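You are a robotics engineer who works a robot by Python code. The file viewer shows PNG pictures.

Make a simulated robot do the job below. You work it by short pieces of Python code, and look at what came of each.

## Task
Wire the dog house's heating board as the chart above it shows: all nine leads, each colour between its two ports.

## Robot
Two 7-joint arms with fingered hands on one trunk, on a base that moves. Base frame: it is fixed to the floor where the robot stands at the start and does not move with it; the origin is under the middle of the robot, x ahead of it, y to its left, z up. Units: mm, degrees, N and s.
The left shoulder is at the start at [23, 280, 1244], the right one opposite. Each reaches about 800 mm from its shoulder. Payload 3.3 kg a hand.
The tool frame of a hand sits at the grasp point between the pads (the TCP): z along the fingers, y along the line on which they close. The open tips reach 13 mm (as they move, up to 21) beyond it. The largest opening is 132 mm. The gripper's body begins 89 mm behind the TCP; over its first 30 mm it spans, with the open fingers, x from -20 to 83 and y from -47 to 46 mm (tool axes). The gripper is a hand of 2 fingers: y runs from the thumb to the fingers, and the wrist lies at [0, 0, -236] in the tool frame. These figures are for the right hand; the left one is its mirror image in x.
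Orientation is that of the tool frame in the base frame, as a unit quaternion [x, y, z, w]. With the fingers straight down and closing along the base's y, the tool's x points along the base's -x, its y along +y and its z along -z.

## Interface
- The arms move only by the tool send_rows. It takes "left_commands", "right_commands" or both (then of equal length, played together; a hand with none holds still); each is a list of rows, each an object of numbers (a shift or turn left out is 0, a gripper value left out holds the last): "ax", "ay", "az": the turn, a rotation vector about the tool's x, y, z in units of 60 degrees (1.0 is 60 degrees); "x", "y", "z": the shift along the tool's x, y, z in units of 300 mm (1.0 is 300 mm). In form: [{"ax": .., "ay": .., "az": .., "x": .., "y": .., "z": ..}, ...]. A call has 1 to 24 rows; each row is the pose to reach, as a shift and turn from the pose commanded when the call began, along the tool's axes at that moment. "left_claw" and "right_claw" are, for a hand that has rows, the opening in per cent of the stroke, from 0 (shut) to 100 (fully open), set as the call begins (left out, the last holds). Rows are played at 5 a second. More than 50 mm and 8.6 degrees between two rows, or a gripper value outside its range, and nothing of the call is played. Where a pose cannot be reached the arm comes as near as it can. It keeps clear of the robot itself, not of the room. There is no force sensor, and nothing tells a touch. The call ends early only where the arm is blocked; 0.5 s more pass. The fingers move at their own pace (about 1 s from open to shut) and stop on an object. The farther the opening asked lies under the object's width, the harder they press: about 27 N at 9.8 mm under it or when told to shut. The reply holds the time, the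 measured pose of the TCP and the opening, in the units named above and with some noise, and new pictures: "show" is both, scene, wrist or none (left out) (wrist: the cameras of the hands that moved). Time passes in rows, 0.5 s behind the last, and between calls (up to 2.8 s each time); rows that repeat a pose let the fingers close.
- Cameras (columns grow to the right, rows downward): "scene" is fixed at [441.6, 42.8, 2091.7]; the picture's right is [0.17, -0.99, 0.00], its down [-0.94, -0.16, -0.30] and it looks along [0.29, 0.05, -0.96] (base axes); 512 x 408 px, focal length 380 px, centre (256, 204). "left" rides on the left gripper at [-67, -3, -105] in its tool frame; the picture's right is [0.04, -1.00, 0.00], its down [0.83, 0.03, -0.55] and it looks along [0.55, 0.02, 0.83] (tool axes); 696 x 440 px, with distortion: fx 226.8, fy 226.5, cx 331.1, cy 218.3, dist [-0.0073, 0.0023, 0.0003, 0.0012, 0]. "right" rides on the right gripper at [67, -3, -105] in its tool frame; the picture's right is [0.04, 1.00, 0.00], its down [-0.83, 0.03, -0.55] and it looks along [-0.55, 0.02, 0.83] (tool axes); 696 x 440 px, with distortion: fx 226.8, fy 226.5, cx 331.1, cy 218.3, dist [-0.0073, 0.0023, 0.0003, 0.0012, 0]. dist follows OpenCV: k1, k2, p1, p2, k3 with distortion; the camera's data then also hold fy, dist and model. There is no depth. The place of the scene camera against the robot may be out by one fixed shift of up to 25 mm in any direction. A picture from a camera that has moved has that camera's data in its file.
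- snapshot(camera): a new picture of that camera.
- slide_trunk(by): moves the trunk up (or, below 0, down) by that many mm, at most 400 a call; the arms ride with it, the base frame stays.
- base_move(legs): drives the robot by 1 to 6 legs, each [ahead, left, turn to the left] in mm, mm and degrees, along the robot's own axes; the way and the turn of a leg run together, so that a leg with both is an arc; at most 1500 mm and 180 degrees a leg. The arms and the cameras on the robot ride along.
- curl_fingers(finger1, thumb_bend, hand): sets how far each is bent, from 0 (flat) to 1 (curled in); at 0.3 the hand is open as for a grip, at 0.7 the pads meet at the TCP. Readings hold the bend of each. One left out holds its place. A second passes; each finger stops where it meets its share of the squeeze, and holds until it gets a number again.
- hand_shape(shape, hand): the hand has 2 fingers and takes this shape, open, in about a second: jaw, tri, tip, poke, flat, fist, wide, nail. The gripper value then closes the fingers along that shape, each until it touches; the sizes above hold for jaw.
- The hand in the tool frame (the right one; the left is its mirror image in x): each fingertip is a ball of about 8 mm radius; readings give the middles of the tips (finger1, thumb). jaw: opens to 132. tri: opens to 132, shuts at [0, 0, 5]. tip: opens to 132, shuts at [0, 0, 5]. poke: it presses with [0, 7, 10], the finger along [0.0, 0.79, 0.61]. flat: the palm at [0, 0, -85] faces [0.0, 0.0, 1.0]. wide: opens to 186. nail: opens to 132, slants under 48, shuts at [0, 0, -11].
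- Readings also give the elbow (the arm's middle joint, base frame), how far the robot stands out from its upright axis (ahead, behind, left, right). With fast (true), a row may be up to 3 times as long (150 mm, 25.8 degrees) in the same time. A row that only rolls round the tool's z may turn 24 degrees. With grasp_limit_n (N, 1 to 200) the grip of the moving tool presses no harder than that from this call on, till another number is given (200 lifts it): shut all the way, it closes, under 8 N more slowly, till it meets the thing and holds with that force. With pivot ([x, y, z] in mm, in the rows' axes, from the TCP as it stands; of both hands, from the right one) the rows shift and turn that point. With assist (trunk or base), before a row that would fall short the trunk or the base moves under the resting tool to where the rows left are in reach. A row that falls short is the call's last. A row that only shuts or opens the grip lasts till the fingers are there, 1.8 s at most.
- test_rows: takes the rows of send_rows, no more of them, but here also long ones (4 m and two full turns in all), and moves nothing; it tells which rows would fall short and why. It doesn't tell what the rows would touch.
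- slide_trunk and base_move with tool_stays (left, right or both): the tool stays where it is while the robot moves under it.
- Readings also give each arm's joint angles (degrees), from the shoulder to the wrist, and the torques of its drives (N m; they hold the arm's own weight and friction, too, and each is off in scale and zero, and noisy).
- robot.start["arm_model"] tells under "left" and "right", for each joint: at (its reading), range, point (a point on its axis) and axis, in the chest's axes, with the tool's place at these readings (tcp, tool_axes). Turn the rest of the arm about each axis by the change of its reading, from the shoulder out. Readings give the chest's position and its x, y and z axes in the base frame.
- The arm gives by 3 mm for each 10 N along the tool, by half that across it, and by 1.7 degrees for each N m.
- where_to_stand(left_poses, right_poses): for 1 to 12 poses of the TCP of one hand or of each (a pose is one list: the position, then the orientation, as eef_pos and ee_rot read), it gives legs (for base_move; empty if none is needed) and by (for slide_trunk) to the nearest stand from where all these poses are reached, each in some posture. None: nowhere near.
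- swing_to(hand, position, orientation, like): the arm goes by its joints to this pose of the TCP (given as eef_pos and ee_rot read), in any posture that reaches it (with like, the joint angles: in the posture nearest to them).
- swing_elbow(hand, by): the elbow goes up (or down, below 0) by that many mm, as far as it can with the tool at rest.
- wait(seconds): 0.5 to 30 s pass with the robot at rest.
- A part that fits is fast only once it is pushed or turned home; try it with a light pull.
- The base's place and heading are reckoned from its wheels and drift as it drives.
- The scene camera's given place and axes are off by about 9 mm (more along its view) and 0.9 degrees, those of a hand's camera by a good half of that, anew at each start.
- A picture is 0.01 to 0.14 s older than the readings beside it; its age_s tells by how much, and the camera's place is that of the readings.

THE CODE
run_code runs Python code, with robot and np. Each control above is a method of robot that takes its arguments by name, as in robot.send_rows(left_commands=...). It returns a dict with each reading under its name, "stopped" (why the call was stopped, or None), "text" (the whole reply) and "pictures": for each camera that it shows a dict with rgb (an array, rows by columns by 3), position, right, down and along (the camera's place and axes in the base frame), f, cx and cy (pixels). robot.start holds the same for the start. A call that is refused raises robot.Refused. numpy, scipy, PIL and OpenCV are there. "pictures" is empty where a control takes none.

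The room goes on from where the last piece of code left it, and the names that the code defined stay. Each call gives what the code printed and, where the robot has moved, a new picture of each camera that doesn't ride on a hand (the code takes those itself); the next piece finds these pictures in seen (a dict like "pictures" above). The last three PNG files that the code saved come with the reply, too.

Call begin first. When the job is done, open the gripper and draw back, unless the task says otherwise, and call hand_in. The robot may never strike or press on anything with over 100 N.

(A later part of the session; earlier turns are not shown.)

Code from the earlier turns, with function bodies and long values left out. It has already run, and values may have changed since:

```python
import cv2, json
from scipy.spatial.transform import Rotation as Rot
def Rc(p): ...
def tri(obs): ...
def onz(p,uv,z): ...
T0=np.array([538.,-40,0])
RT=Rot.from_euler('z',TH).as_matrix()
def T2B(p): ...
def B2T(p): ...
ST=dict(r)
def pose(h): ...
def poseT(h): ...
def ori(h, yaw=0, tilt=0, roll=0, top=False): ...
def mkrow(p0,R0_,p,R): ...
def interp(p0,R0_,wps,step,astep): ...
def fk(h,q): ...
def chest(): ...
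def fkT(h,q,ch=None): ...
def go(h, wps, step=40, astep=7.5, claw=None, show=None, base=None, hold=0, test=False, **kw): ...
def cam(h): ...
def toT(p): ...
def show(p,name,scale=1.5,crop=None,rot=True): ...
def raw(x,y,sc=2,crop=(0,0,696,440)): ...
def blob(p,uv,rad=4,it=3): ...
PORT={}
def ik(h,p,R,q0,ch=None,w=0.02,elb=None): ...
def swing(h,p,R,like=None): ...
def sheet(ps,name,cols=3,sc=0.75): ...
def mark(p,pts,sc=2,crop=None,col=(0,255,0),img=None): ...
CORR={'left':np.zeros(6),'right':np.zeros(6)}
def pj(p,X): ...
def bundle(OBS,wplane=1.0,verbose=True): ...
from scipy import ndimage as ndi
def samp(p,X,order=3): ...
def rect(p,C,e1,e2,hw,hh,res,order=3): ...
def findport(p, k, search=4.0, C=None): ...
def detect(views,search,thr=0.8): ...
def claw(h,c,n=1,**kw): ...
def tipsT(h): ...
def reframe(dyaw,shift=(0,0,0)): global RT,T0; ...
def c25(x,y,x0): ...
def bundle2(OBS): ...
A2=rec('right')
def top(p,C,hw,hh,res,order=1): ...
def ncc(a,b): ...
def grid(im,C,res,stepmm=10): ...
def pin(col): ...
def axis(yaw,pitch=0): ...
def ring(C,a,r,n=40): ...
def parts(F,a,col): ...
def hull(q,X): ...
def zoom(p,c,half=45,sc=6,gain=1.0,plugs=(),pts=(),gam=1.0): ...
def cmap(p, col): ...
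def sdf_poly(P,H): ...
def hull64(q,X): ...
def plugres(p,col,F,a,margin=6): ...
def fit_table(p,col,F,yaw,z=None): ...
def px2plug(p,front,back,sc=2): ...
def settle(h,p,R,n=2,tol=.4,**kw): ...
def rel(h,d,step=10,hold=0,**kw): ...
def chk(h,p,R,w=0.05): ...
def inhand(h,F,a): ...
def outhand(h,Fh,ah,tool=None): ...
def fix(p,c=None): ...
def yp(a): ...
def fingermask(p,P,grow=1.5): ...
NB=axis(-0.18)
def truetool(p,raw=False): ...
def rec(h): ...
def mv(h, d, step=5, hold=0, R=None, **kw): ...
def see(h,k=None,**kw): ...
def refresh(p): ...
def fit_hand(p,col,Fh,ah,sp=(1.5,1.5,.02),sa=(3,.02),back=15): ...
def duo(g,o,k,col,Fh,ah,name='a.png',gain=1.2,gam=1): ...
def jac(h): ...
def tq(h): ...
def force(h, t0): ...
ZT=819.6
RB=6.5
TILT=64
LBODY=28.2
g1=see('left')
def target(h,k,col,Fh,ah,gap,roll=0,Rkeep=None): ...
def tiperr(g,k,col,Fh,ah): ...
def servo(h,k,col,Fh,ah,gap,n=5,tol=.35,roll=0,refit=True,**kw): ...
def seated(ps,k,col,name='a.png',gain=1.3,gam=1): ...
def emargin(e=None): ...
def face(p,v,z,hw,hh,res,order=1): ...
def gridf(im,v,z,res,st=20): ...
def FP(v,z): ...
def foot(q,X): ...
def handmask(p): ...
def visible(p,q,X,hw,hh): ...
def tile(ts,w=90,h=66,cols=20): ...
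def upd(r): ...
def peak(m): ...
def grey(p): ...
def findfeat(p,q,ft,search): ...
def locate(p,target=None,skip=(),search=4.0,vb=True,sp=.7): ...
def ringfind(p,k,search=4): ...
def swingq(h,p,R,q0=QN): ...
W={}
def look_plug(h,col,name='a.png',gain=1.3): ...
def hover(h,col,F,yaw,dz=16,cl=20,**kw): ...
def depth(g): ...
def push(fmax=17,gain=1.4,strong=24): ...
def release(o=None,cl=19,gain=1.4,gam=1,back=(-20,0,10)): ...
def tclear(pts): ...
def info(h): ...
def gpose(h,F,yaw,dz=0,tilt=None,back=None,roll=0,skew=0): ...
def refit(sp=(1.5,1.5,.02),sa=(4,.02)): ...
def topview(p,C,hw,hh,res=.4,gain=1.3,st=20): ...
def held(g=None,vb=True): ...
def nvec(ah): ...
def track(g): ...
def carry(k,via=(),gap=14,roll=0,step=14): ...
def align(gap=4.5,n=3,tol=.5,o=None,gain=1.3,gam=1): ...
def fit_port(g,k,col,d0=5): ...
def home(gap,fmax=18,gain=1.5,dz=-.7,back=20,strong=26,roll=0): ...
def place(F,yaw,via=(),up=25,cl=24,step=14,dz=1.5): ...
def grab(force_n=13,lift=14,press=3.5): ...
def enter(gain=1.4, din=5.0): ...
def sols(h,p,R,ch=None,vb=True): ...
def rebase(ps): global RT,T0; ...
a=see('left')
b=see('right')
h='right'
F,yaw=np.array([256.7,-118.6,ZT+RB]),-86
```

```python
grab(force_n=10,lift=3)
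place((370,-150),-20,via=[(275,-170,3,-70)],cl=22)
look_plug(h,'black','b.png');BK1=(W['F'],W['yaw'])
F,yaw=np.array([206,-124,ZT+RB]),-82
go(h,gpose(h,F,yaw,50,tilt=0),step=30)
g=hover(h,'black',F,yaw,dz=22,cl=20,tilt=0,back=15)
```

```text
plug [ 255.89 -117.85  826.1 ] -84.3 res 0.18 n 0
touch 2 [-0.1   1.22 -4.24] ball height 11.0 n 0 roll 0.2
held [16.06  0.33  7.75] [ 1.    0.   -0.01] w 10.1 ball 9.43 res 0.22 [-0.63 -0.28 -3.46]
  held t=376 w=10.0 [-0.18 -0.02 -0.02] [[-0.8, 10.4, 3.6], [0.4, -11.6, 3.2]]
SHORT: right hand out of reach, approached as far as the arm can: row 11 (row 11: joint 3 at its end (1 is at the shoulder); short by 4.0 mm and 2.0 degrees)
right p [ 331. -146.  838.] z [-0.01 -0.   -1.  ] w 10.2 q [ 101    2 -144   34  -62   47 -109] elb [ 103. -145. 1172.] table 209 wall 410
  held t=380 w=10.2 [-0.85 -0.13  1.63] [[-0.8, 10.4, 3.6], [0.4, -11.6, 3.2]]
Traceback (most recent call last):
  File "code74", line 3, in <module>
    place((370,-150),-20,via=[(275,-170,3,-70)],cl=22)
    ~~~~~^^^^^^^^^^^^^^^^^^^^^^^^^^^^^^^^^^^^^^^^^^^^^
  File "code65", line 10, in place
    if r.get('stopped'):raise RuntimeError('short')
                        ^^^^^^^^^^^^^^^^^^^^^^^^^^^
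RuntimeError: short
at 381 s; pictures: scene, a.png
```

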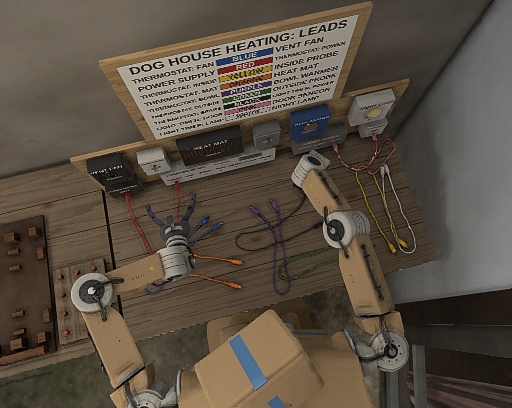

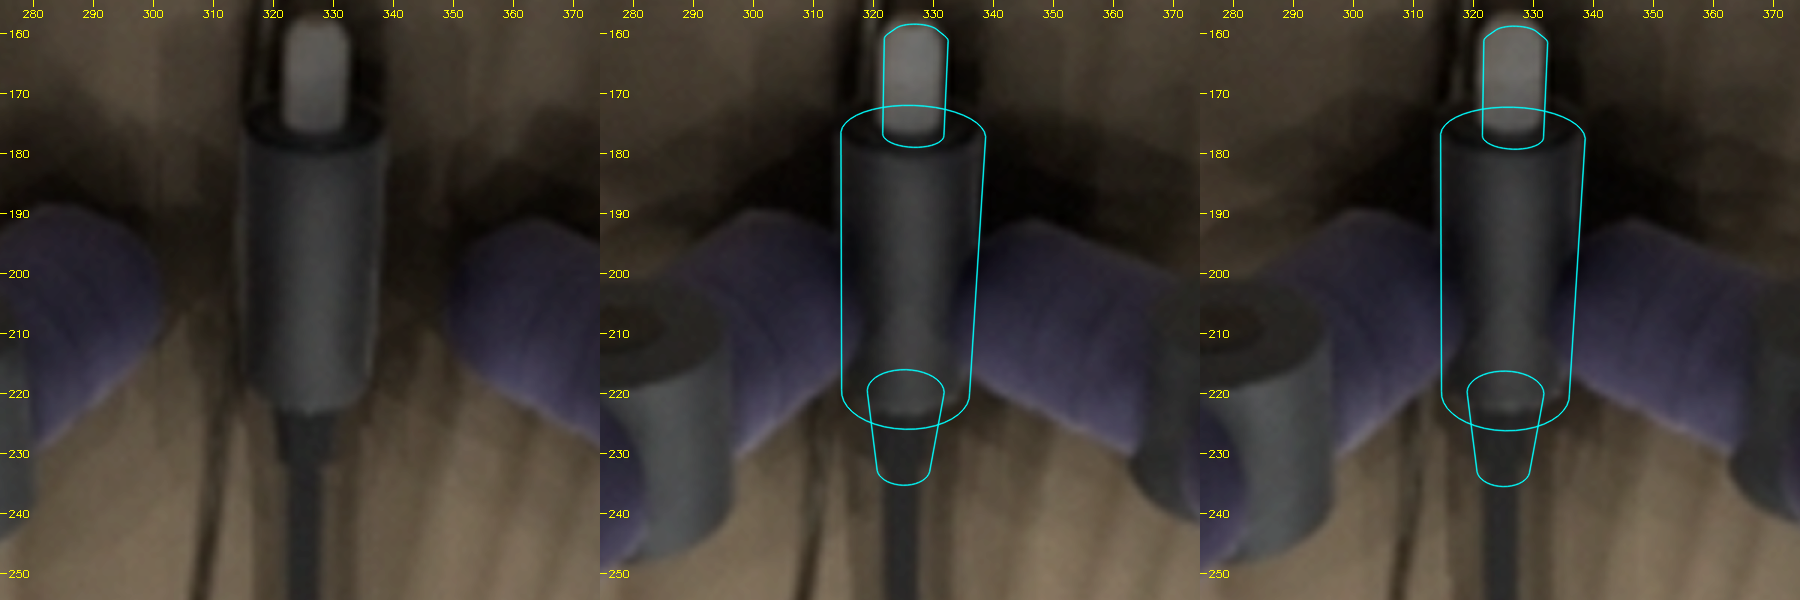

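```python
Fw,aw=outhand(None,W['Fh'],W['ah'],truetool(W['g']));print(Fw,yp(aw))
mv(h,[-3,0,-3]);claw(h,22,2);mv(h,[-25,0,25],step=12,hold=1);W.update(F=np.r_[Fw[:2],ZT+RB],yaw=yp(aw)[0]-15)
look_plug(h,'black','b.png');BK1=(W['F'],W['yaw'])
F,yaw=np.array([206,-124,ZT+RB]),-82
go(h,gpose(h,F,yaw,50,tilt=0),step=30)
g=hover(h,'black',F,yaw,dz=30,cl=20,tilt=0,back=15)
```

```text
[ 345.55 -155.02  830.51] [-32.75   0.34]
plug [ 341.79 -160.46  826.1 ] -45.3 res 0.18 n 0
right p [ 203. -111.  865.] z [-0.01  0.   -1.  ] w 24.9 q [ 113   27 -118   98  -70   16  -31] elb [  66. -259. 1230.] table 234 wall 281
plug [ 211.18 -165.61  826.1 ] -78.6 res 0.21 n 0
at 388 s; pictures: scene, b.png, a.png
```

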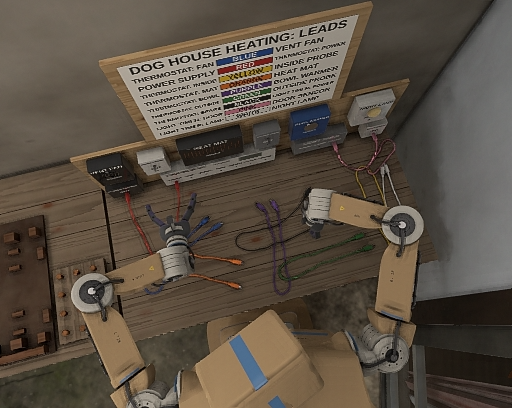

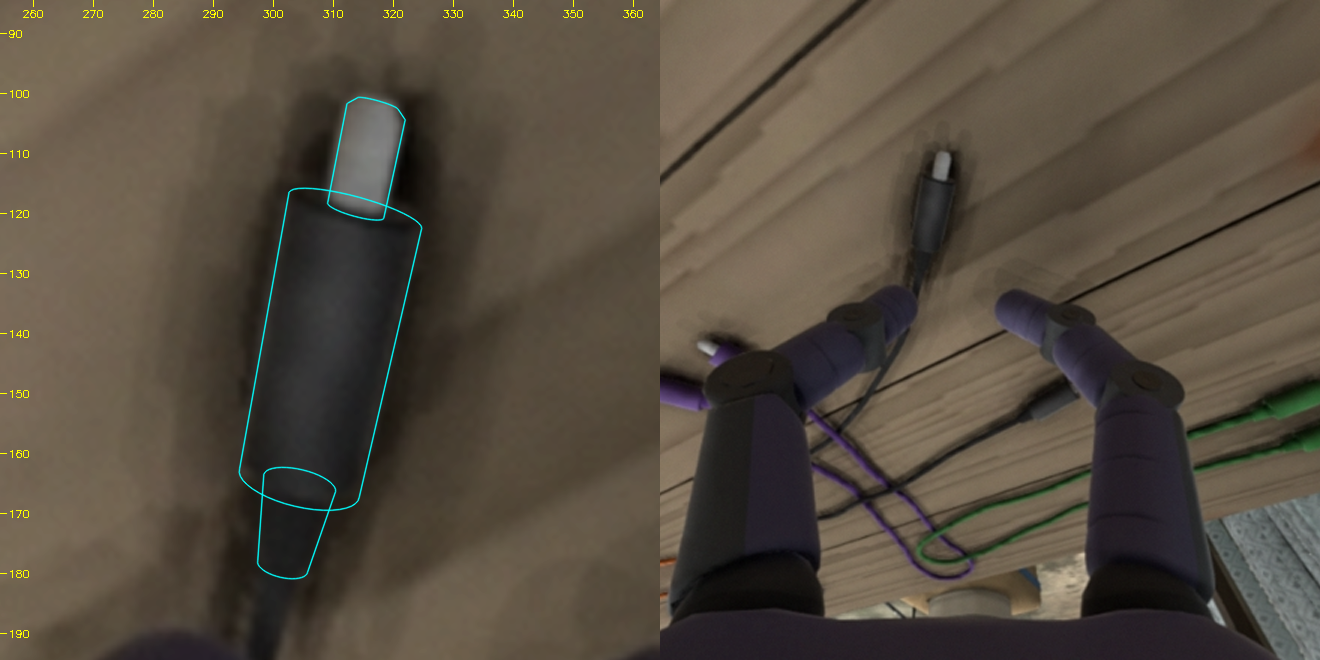

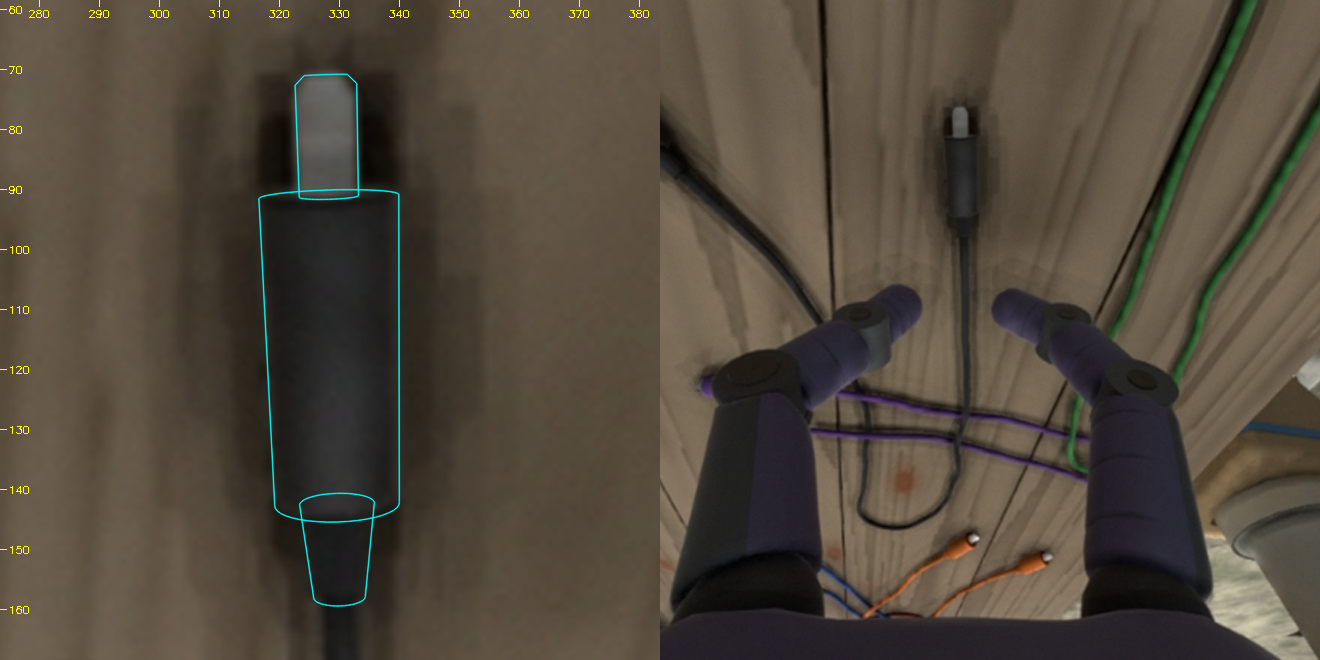

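```python
BK2=(W['F'],W['yaw']);F,yaw=BK1
sols(h,*gpose(h,F,yaw,0))
wps=[(np.array([280,-140,900]),ori(h,-60,25,top=True)),gpose(h,F,yaw,45)]
print(go(h,wps+[gpose(h,F,yaw,0)],test=True)['text'])
r=go(h,wps,step=25);info(h)
if not r.get('stopped'):g=hover(h,'black',F,yaw,cl=19,back=18)
```

```text
[  56.   19.  -74.   85.  -29. -105. -143.] elb [  43. -216.  982.] margin 10 table 66 wall 316
   [  93.  -15. -146.   71.  -84.  -27.  -37.] elb [  93.  -59. 1126.] margin 0 table 67 wall 492
   [  66.   17. -106.   83.   44. -106.  170.] elb [  63. -208. 1011.] margin 2 table 48 wall 331
   [ 27. -23. -19.  74.  78. -19.  71.] elb [-48. -21. 918.] margin 0 table 45 wall 475
every row is in reach
right fingertips at the last pose, as now bent (base frame): [[891.0, -57.0, 828.0], [906.0, -17.0, 828.0]]
right p [ 327. -143.  877.] z [ 0.63 -0.64 -0.44] w 25.1 q [ 103  -14 -146   81  -84  -22  -34] elb [  89.  -60. 1173.] table 113 wall 489
right p [ 327. -145.  843.] z [ 0.63 -0.64 -0.44] w 25.1 q [  97  -15 -148   76  -84  -25  -34] elb [  93.  -58. 1146.] table 82 wall 493
plug [ 343.42 -161.93  826.1 ] -45.7 res 0.21 n 2
at 392 s; pictures: scene, a.png
```

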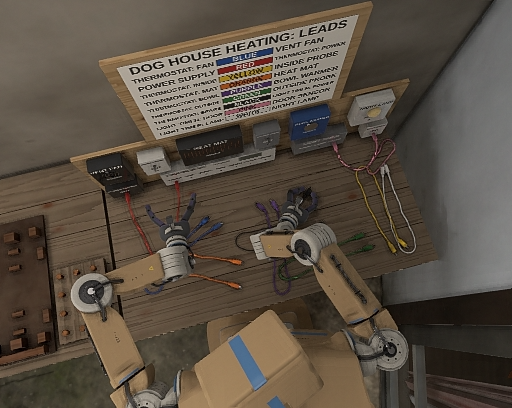

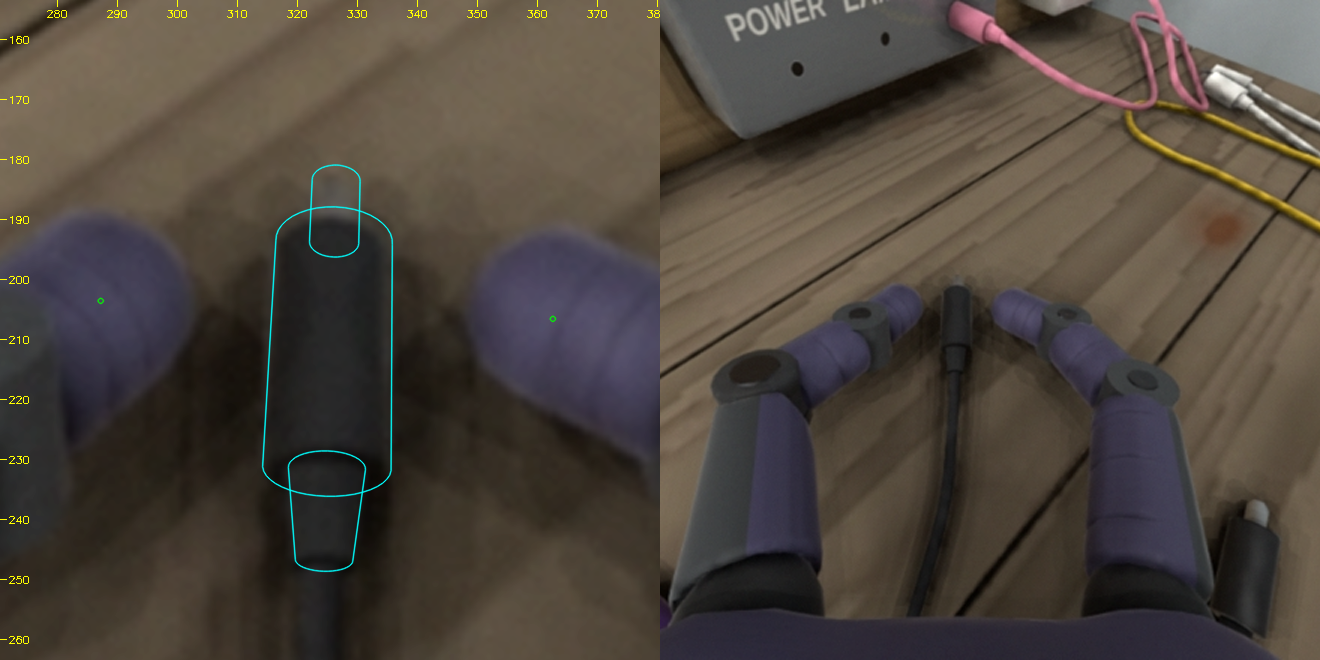

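```python
from scipy.optimize import minimize
def grads(p):
    if 'gr' not in p:
        I=np.sqrt(p['rgb'].astype(np.float32)+4);Y=I.mean(2);ch=[Y,2.0*(I[...,0]-I[...,2]),2.0*(I[...,1]-.5*(I[...,0]+I[...,2]))]
        p['gr']=[(ndi.gaussian_filter(c,.8,order=(0,1)),ndi.gaussian_filter(c,.8,order=(1,0))) for c in ch]
    return p['gr']
def contour(q,F,a):
    # silhouette samples of the body: two sides, front arc; and the relief's sides
    c=q['position']-F;w=c-(c@a)*a;d=np.linalg.norm(w);w/=d;s=np.cross(a,w);P=[];T=[]
    def side(r0,r1,t0,t1,n):
        for sg in(1,-1):
            t=np.linspace(t0,t1,n)[:,None];r=np.linspace(r0,r1,n)[:,None];k=r/d
            P.append(F-t*a+r*(k*w+sg*np.sqrt(1-k*k)*s));T.append(np.tile(a,(n,1)))
    side(RB,RB,1,LBODY-1,20);side(3.8,2.9,LBODY+3,LBODY+9,4)
    th=np.radians(np.linspace(-60,60,14))[:,None];P.append(F+RB*(np.cos(th)*w+np.sin(th)*s));T.append(-np.sin(th)*w+np.cos(th)*s)
    P=np.vstack(P);T=np.vstack(T);uv=pj(q,P);t=pj(q,P+.1*T)-uv;t/=np.linalg.norm(t,axis=1)[:,None];return uv,np.c_[-t[:,1],t[:,0]]
def escore(p,q,F,a,ok):
    uv,n=contour(q,F,a);uv,n=uv[ok],n[ok];xy=[uv[:,1],uv[:,0]]
    e=np.sqrt(sum((ndi.map_coordinates(gx,xy,order=1)*n[:,0]+ndi.map_coordinates(gy,xy,order=1)*n[:,1])**2 for gx,gy in grads(p)))
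    return np.mean(np.sqrt(e+.02))
def efit(p,mk,rng=(2.5,2,5),pw=.004):
    q=fix(p);ok=fingermask(p,contour(q,*mk(np.zeros(3)))[0],2.5);rng=np.array(rng,float)
    f=lambda x:-escore(p,q,*mk(x),ok)+pw*np.sum((x/rng)**2)
    G=[np.array([0,y,z]) for y in np.linspace(-rng[1],rng[1],9) for z in np.linspace(-rng[2],rng[2],7)];x=min(G,key=f)
    x=min([x+[d,0,0] for d in np.linspace(-rng[0],rng[0],13)],key=f)
    x=minimize(f,x,method='Nelder-Mead',options=dict(initial_simplex=x+np.r_[np.zeros((1,3)),np.diag([.4,.3,1])],xatol=.02,fatol=1e-5)).x
    return x,-f(x)
fit_table_c,fit_hand_c=fit_table,fit_hand
def fit_table_e(p,col,F,yaw,z=None):
    z=ZT+RB if z is None else z
    F,yaw,e=fit_table_c(p,col,F,yaw,z);a0=axis(yaw);G=F-15*a0
    def mk(x):
        a=axis(yaw+x[2]);return G+x[0]*a0+x[1]*axis(yaw+90)+15*a,a
    x,s=efit(p,mk);return mk(x)[0],yaw+x[2],s
def fit_hand_e(p,col,Fh,ah,sp=(2.5,2,0),sa=(5,0),back=15):
    tool=truetool(p);G0=Fh-back*ah;n=np.cross(ah,[0,1,0]);n/=np.linalg.norm(n);y=np.cross(n,ah)
    def mh(x):
        a=ah+np.radians(x[2])*y;a/=np.linalg.norm(a);return G0+x[0]*ah+x[1]*y+back*a,a
    x,s=efit(p,lambda x:outhand(None,*mh(x),tool),(max(sp[0],2),2,5));return *mh(x),np.array([x[0],x[1],0,x[2],0])
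EDGE=['black','white']
def fit_table(p,col,*a,**k): return (fit_table_e if col in EDGE else fit_table_c)(p,col,*a,**k)
def fit_hand(p,col,*a,**k): return (fit_hand_e if col in EDGE else fit_hand_c)(p,col,*a,**k)
g=W['g'];print(fit_table_e(g,'black',W['F'],W['yaw']))
print(fit_table_c(g1,'red',np.array([453.3,279.5,0]),-25.3),fit_table_e(g1,'red',np.array([453.3,279.5,0]),-25.3))
F,yaw=W['F'],W['yaw']
mv(h,[0,0,60],step=20)
swingq(h,*gpose(h,F,yaw,70),[60,22,-74,90,-35,-105,-143])
g=hover(h,'black',F,yaw,cl=19,back=18)
```

```text
(array([ 342.16, -160.98,  826.1 ]), np.float64(-46.21192570467455), np.float64(0.7441243691387697))
(array([453.31, 279.5 , 826.1 ]), np.float64(-25.347708154803268), 0.10471921417644556) (array([452.88, 279.57, 826.1 ]), np.float64(-25.45567547090591), np.float64(1.4216799888624414))
plan [  53.   18.  -58.   93.  -37. -114. -150.] 0.1 [  42. -213.  982.] 1
right p [ 328. -146.  901.] z [ 0.63 -0.64 -0.44] w 25.4 q [  52   18  -56   94  -41 -115 -148] elb [  38. -212.  977.] table 102 wall 317
right p [ 327. -145.  846.] z [ 0.63 -0.64 -0.44] w 25.4 q [  53   18  -65   86  -41 -109 -138] elb [  38. -212.  981.] table 85 wall 317
plug [ 342.08 -160.89  826.1 ] -46.2 res 0.77 n 2
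at 397 s; pictures: scene, a.png
```

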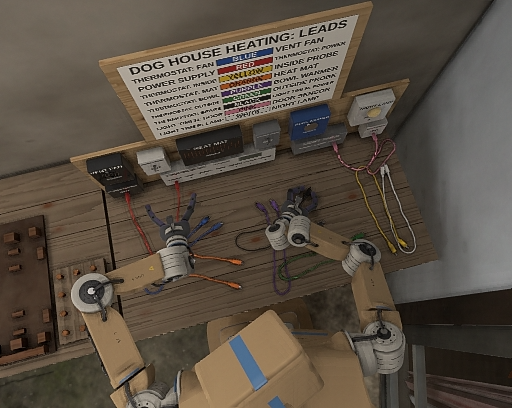

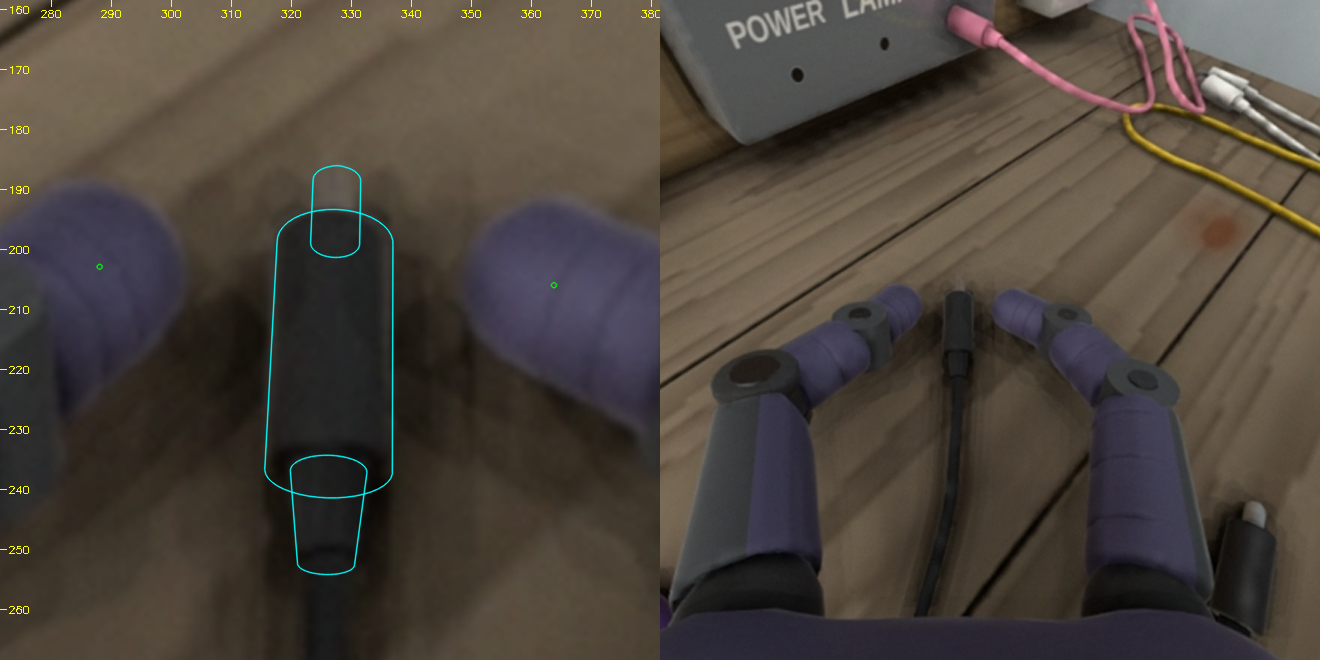

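```python
def ptest(h,k,via):
    P,R=target(h,k,'red',np.array([5 if h=='right' else -5,0,21]),np.array([.44 if h=='right' else -.44,0,.9]),0)
    t=go(h,[gpose(h,W['F'],W['yaw'],0,**W['kw'])]+list(via)+[(P-NB*22,R),(P+NB*12,R)],test=True)['text'].split('\n')[0];print(t);return t.startswith('every')
via=[(np.array([365,-100,860]),ori(h,-20,64,top=True))]
assert ptest(h,'tspare',via)
grab()
carry('tspare',via,step=12);align(gain=1.6)
```

```text
every row is in reach
plug [ 342.41 -160.64  826.1 ] -46.0 res 0.77 n 2
touch 4 [-0.07  0.09 -3.73] ball height 8.6 n 0 roll -0.3
held [ 5.76  0.17 22.5 ] [0.44 0.01 0.9 ] w 7.9 ball 8.86 res 0.82 [-3.   -0.57 -4.15]
  held t=404 w=7.2 [-0.1   0.47 -0.71] [[-0.2, 12.0, 5.0], [-0.2, -11.8, 4.9]]
 via [-0.12 -0.15  0.1 ]
right p [431. -30. 870.] z [ 0.9  -0.   -0.45] w 8.0 q [  88   20 -114   84  -21  -55 -141] elb [  91. -223. 1115.] table 109 wall 327
right loc [-0.35  1.   -0.16] [ 0.14 -0.04 -0.01] n 21 rms 0.20 [('tspare', array([ 0.29, -0.03]))]
 arrived [ 0.44 -0.19 -1.18]
 servo [-13.47   3.09   0.25] [ 1.15 -0.12] 21 0
 servo [-6.04 -0.61  0.4 ] [-0.62  0.17] 20 [-0.44  0.22  0.67]
 servo [-5.01  0.31  0.05] [0.29 0.02] 20 [-0.17 -0.16 -0.51]
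tip-port [-5.01  0.31  0.05] yaw,pitch [0.29 0.02]
at 410 s; pictures: scene, a.png, b.png
```

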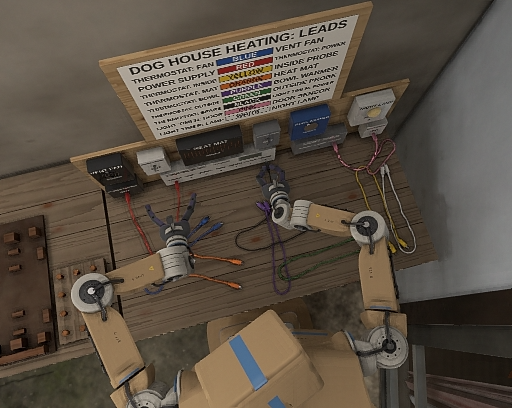

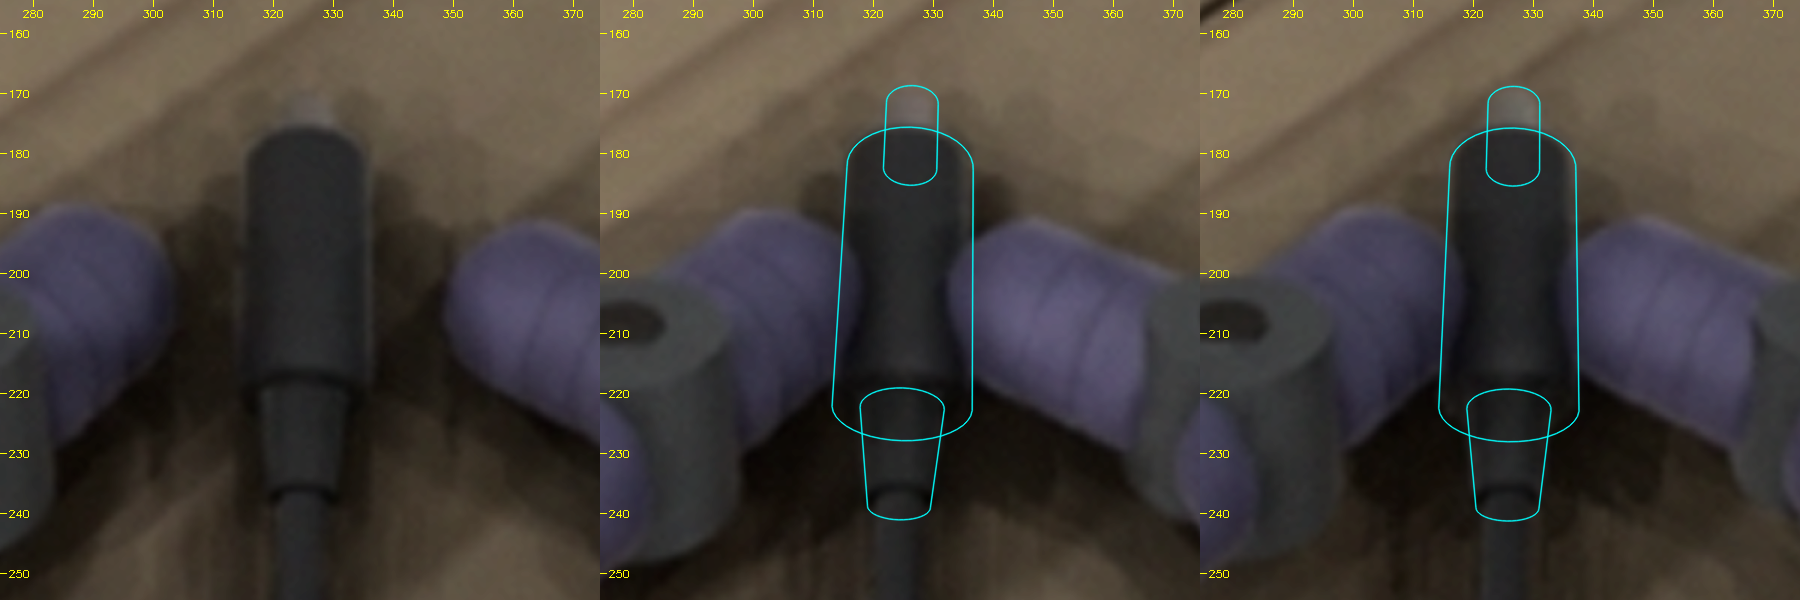

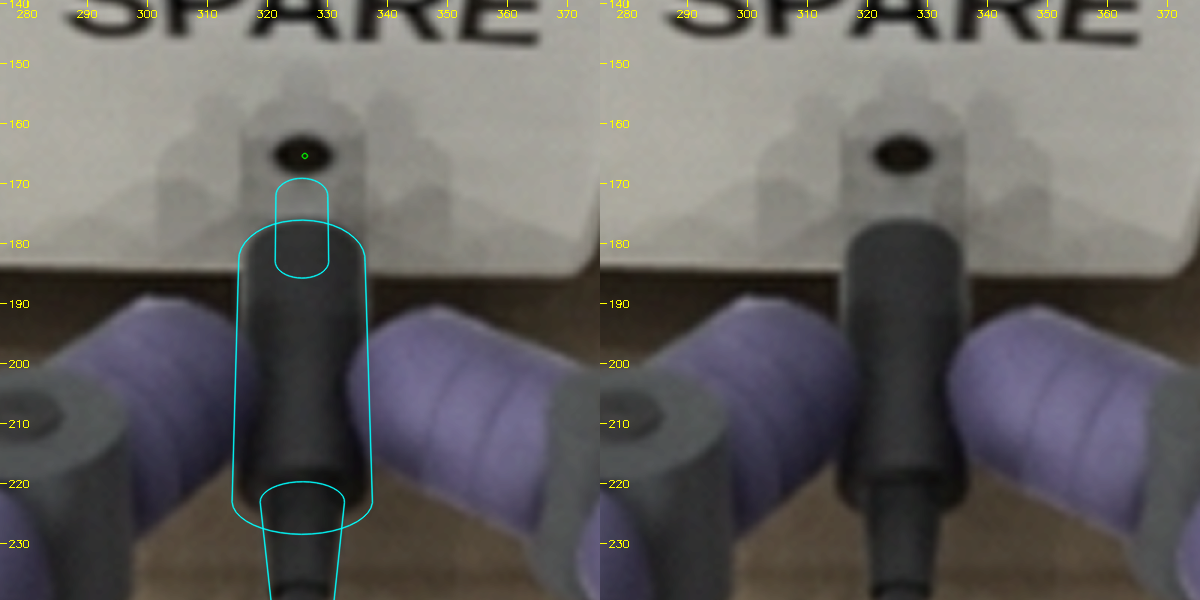

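```python
fit_port_c=fit_port
def fit_port(g,k,col,d0=5):
    if col not in EDGE:return fit_port_c(g,k,col,d0)
    def mk(x):
        a=axis(x[2]-.18);return PORT[k]-(d0-x[0])*a+[0,.2*x[1],0],a
    x,s=efit(g,mk,(4,2,5));print('gap, yaw',d0-x[0],x[2],'score',s);return mk(x)
gap=enter(gain=1.6,din=4.2);print(gap)
```

```text
near [-1.26  0.08 -0.38]
 f [ 2.77  0.31 -0.16] hand [0.6  0.26 0.61] plug [-0.17  0.24  0.61] slip -0.8 yaw 0.0
 f [ 4.52  0.26 -0.42] hand [ 2.51  0.95 -0.24] plug [ 1.39  0.12 -0.24] slip -1.1 yaw 2.1
 f [ 8.77  0.46 -1.18] hand [ 4.14  1.25 -0.69] plug [ 2.52  0.14 -0.69] slip -1.6 yaw 2.9
 f [14.75  1.06 -2.53] hand [ 5.19  1.62 -1.08] plug [ 2.79  0.11 -1.08] slip -2.4 yaw 3.5
 f [12.94  2.21 -5.01] hand [8.98 1.45 0.46] plug [8.77 4.59 0.47] slip -0.2 yaw -2.9
gap, yaw 2.632402361852371 -2.498070896817639 score 0.7229997648701814
2.630626648149964
at 415 s; pictures: scene, c.png
```

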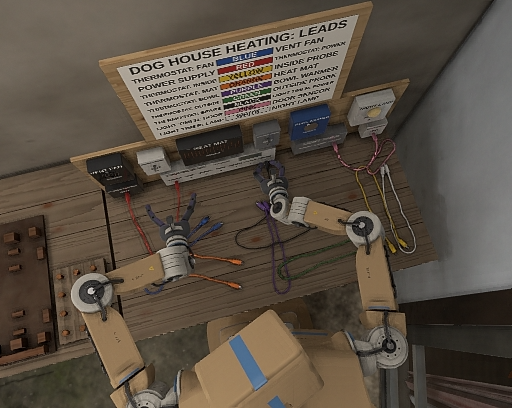

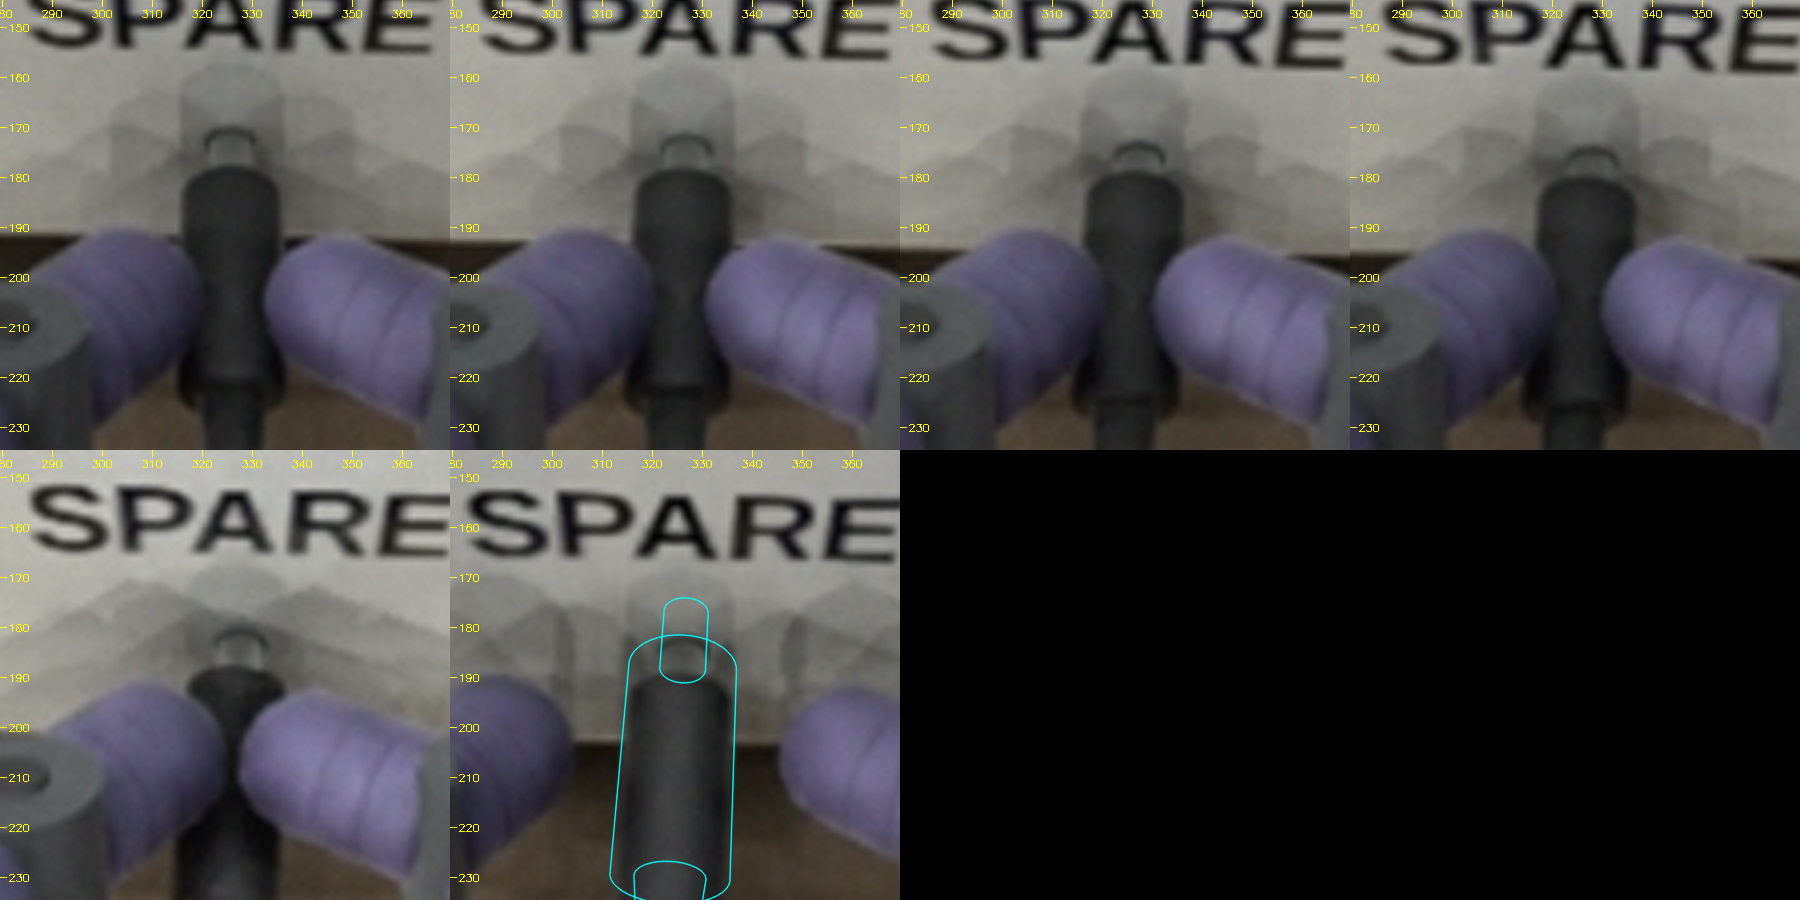

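```python
Ro=ori('left',-68,66,top=True);chk('left',[365,110,890],Ro)
r=go('left',(np.array([365,110,900]),Ro),claw=10,step=35,hold=2);info('left')
g=see(h,skip=['tspare']);o=see('left',skip=['tspare']);W['g']=g
def two(ps,k,col,gap,yaw,pitch,gain=1.6,name='a.png'):
    a=axis(yaw,pitch);Fw=PORT[k]-gap*a;ims=[]
    for ov in(1,0):
        for p in ps:
            q=fix(p);d=(PORT[k]-q['position'])@q['along'];half=int(np.clip(round(32*227/d/5)*5,15,60));sc=600//(2*half)+1
            ims.append(cv2.resize(zoom(p,pj(q,PORT[k]-18*NB),half,sc,gain,[(Fw,a,col)]*ov,[PORT[k]]*ov),(600,600)))
    sheet(ims,name,len(ps),1)
two([g,o],'tspare','black',7.5,0,5)
```

```text
ik [  91.   16. -129.   68.   15.   14. -172.] err 0.1 elb [ 116.  469. 1123.] wr [284. 310. 986.] margin 0
left p [363. 107. 900.] z [ 0.35 -0.85 -0.4 ] w 13.1 q [  96   14 -135   71   20   10 -167] elb [ 114.  469. 1141.] table 132 
right loc [-0.47  1.42 -0.5 ] [ 0.17  0.02 -0.03] n 15 rms 0.22 []
left loc [-1.02  1.03  0.72] [ 0.08 -0.   -0.05] n 19 rms 0.08 []
at 418 s; pictures: scene, a.png
```

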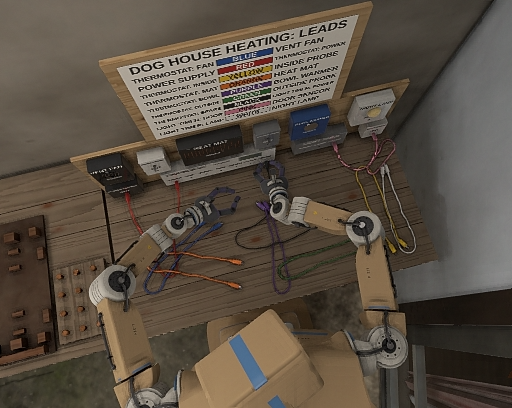

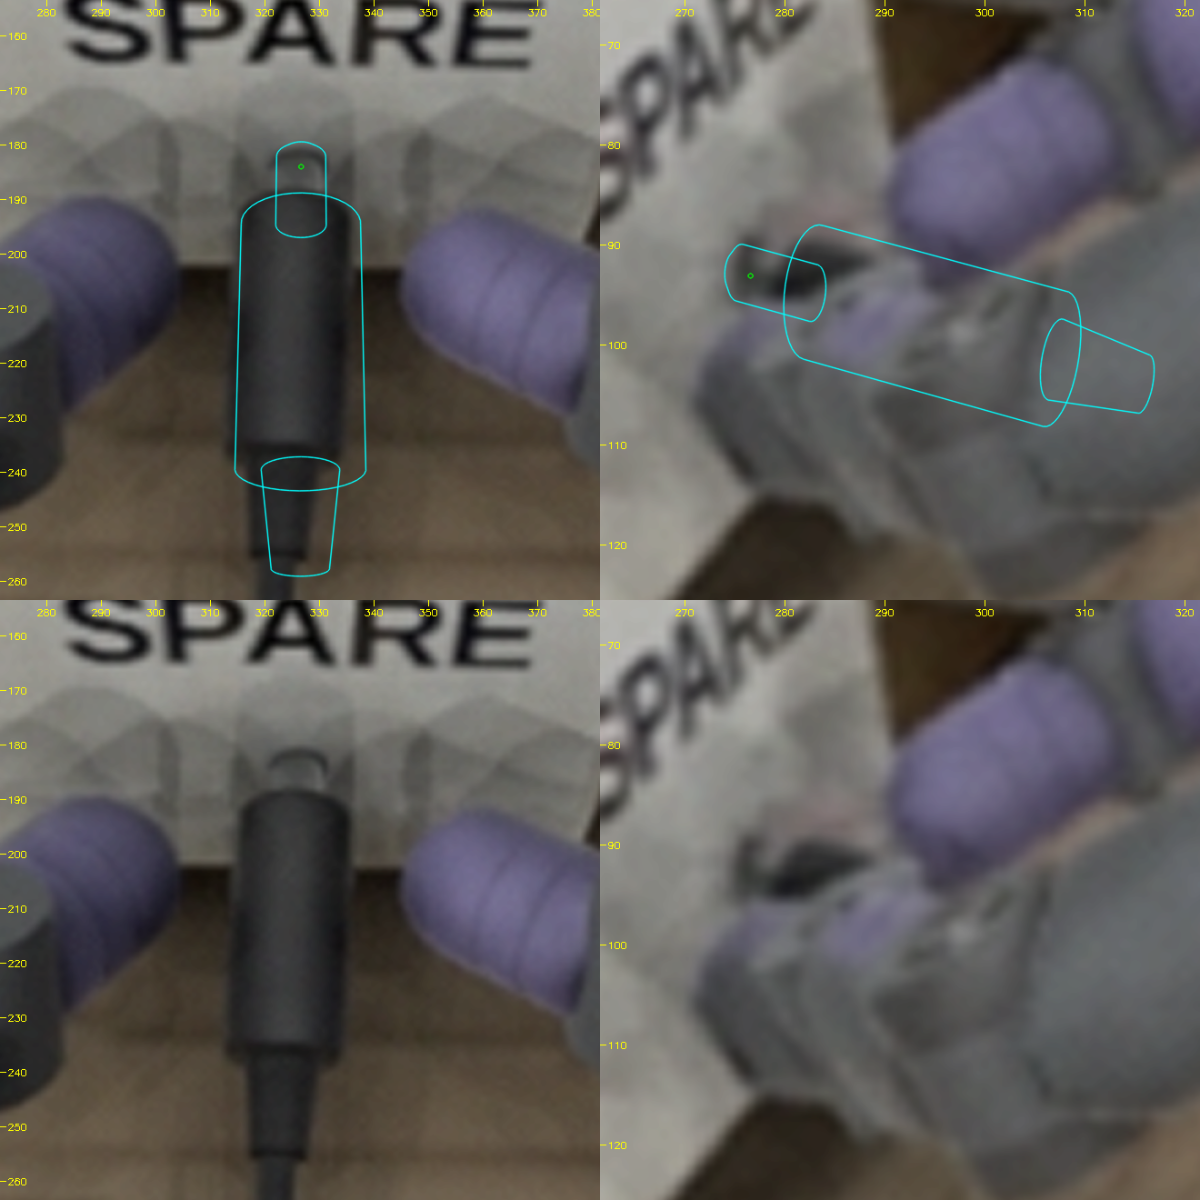

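```python
mv(h,[-24,0,6],step=8,hold=1)
g=see(h,skip=['tspare']);o=see('left',skip=['tspare']);W['g']=g
def fit2(ps,k,x0):
    def mk(x):
        a=axis(x[1],x[2]);return PORT[k]+[0,x[3],x[4]]-x[0]*a,a
    qs=[fix(p) for p in ps];oks=[fingermask(p,contour(q,*mk(x0))[0],2.5) for p,q in zip(ps,qs)]
    f=lambda x:-sum(escore(p,q,*mk(x),ok) for p,q,ok in zip(ps,qs,oks))+.02*(x[3]**2+x[4]**2)
    best=min((minimize(f,np.array(x0)+[0,0,dp,0,0],method='Nelder-Mead',options=dict(initial_simplex=np.array(x0)+[0,0,dp,0,0]+np.r_[np.zeros((1,5)),np.diag([1,2,3,.4,.4])])) for dp in(-6,0,6)),key=lambda s:s.fun)
    print(best.x,best.fun);return best.x
x=fit2([g,o],'tspare',[6.5,-4,12,0,0])
two([g,o],'tspare','black',x[0],x[1],x[2])
```

```text
right loc [-1.1   0.97  0.05] [ 0.12 -0.06 -0.07] n 21 rms 0.18 []
left loc [-1.04  1.06  0.75] [ 0.12 -0.01 -0.03] n 19 rms 0.08 []
[ 6.14 -3.3  11.8   0.03  0.02] -1.5682706915418532
at 419 s; pictures: scene, a.png
```

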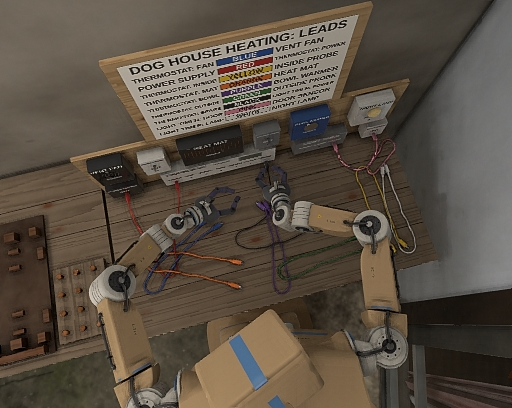

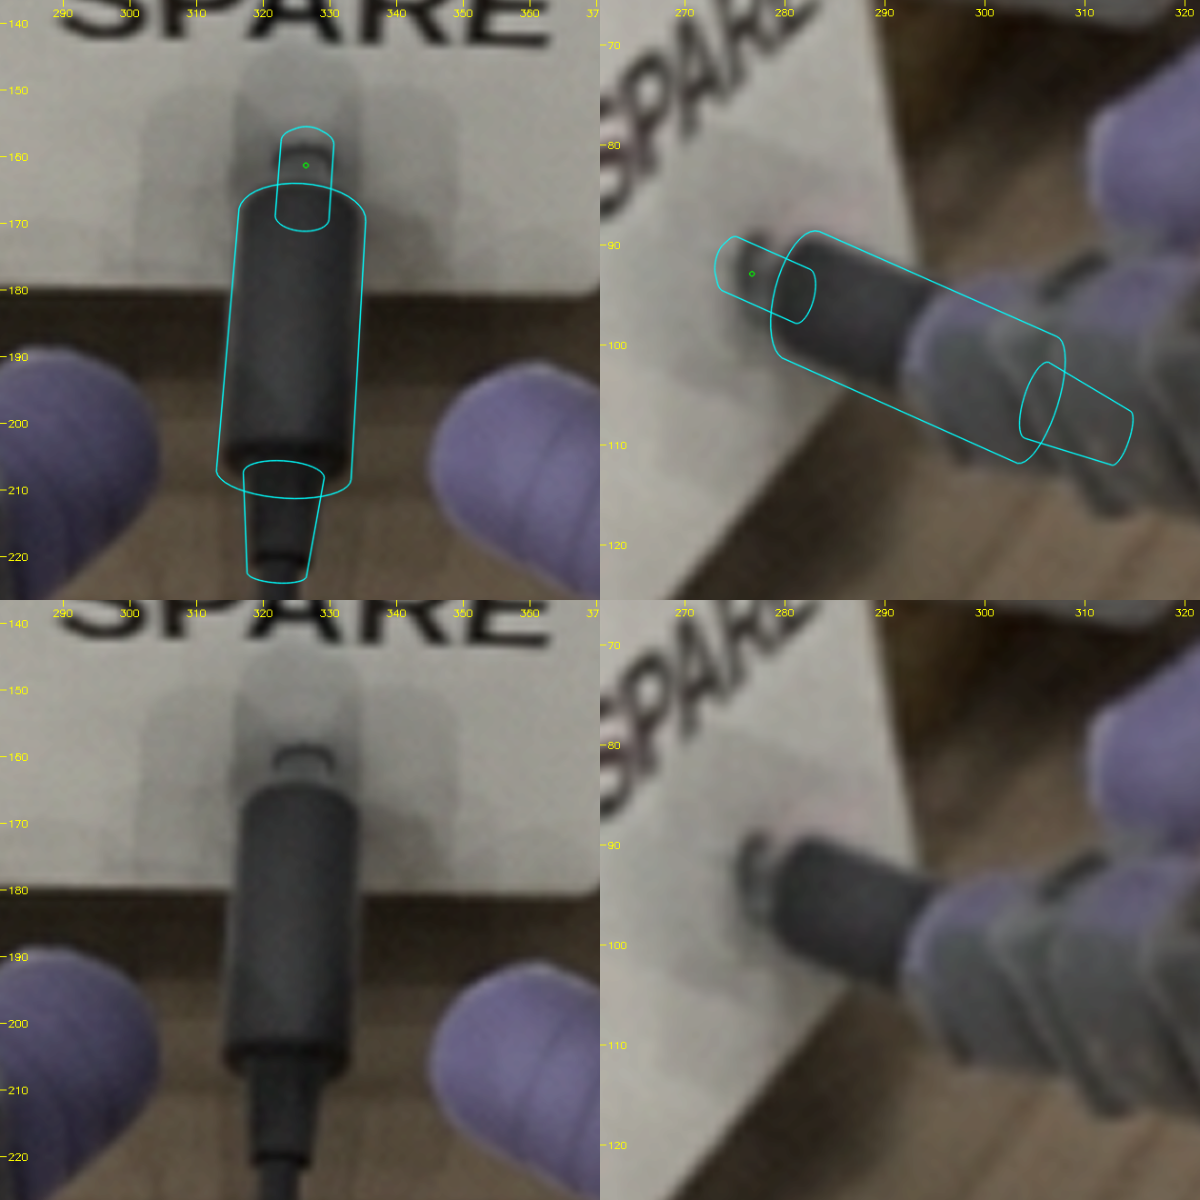

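```python
def regrip(gap,yaw=0,pitch=0,back=19,strong=26,dz=-.3):
    h,col,k=W['h'],W['col'],W['k'];g=W['g'];a=axis(yaw-.18,pitch)
    R=ori(h,yaw,TILT+pitch,0,top=True);P=PORT[k]-(gap+back)*a-4.8*R[:,2]+[0,0,dz]
    for i in range(3):
        tp,tR=truetool(g)
        if i and np.abs(P-tp)[1:].max()<.7 and abs(P-tp)[0]<1.5:break
        go(h,(P,R),base=(tp,tR),step=5,astep=3,hold=1);g=see(h,skip=[k],vb=False)
    print('regrip off',truetool(g)[0]-P,g['n']);W['t0']=tq(h)
    claw(h,0,3,grasp_limit_n=strong);g=see(h,skip=[k],vb=False);print('closed',force(h,W['t0']),ST[h+'_width'])
    tp,tR=truetool(g);W.update(Fh=tR.T@(PORT[k]-gap*a-tp),ah=tR.T@a,g=g)
    if abs(pitch)+abs(yaw)>1.5:
        P,R=target(h,k,col,W['Fh'],W['ah'],gap-pin(col)[1]-.5,Rkeep=tR);go(h,(P,R),base=(tp,tR),step=2,astep=3,hold=1)
        W['g']=g=see(h,skip=[k],vb=False);print('levelled',tiperr(g,k,col,W['Fh'],W['ah']),force(h,W['t0']))
def drive(fmax=18,gain=1.5):
    h,col,k=W['h'],W['col'],W['k'];g=W['g'];t0=W['t0'];lp=pin(col)[1];e=tiperr(g,k,col,W['Fh'],W['ah'])[0];W['adv']=0;W['e0']=e[0];ok=False
    ims=[zoom(g,np.array([325,195]),45,5,gain)]
    for i in range(9):
        st=4 if i<2 else 2.5
        mv(h,NB*st+np.array([0,-.3*e[1],0]));W['adv']+=st
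        f=force(h,t0);g=see(h,None,skip=[k],vb=False);e,a=tiperr(g,k,col,W['Fh'],W['ah']);ed,x=depth(g)
        print(' f',f,'hand',e-[lp,0,0],'plug gap %.1f slip %.1f'%(lp-ed[0],x[0]));ims.append(zoom(g,np.array([325,195]),45,5,gain))
        if f[0]>fmax and e[0]>lp+.3 and lp-ed[0]<1.2:ok=True;break
        if f[0]>fmax+10 or e[0]>lp+6 or abs(e[2])>2.5:print('STOP');break
    W['g']=g;W['e']=e;sheet(ims,'a.png',4,1);return ok
regrip(x[0],x[1],x[2])
g=W['g'];o=see('left',skip=['tspare']);tp,tR=truetool(g);tips=tp+np.array([[0,12,4.8],[0,-12,4.8]])@tR.T
Fw,aw=outhand(None,W['Fh'],W['ah'],(tp,tR))
sheet([zoom(p,pj(fix(p),Fw-12*aw),hf,sc,1.6,[(Fw,aw,'black')]*ov,list(tips)*ov) for ov in(1,0) for p,hf,sc in((g,50,6),(o,25,12))],'a.png',2,1)
```

```text
regrip off [-0.13  0.38  0.46] 18
closed [-2.62  0.64  0.54] 9.6
levelled (array([ 3.32,  0.02, -0.11]), array([0.04, 0.11])) [1.9  0.82 0.3 ]
left loc [-1.07  1.07  0.79] [ 0.12 -0.01 -0.03] n 19 rms 0.08 []
at 425 s; pictures: scene, a.png
```

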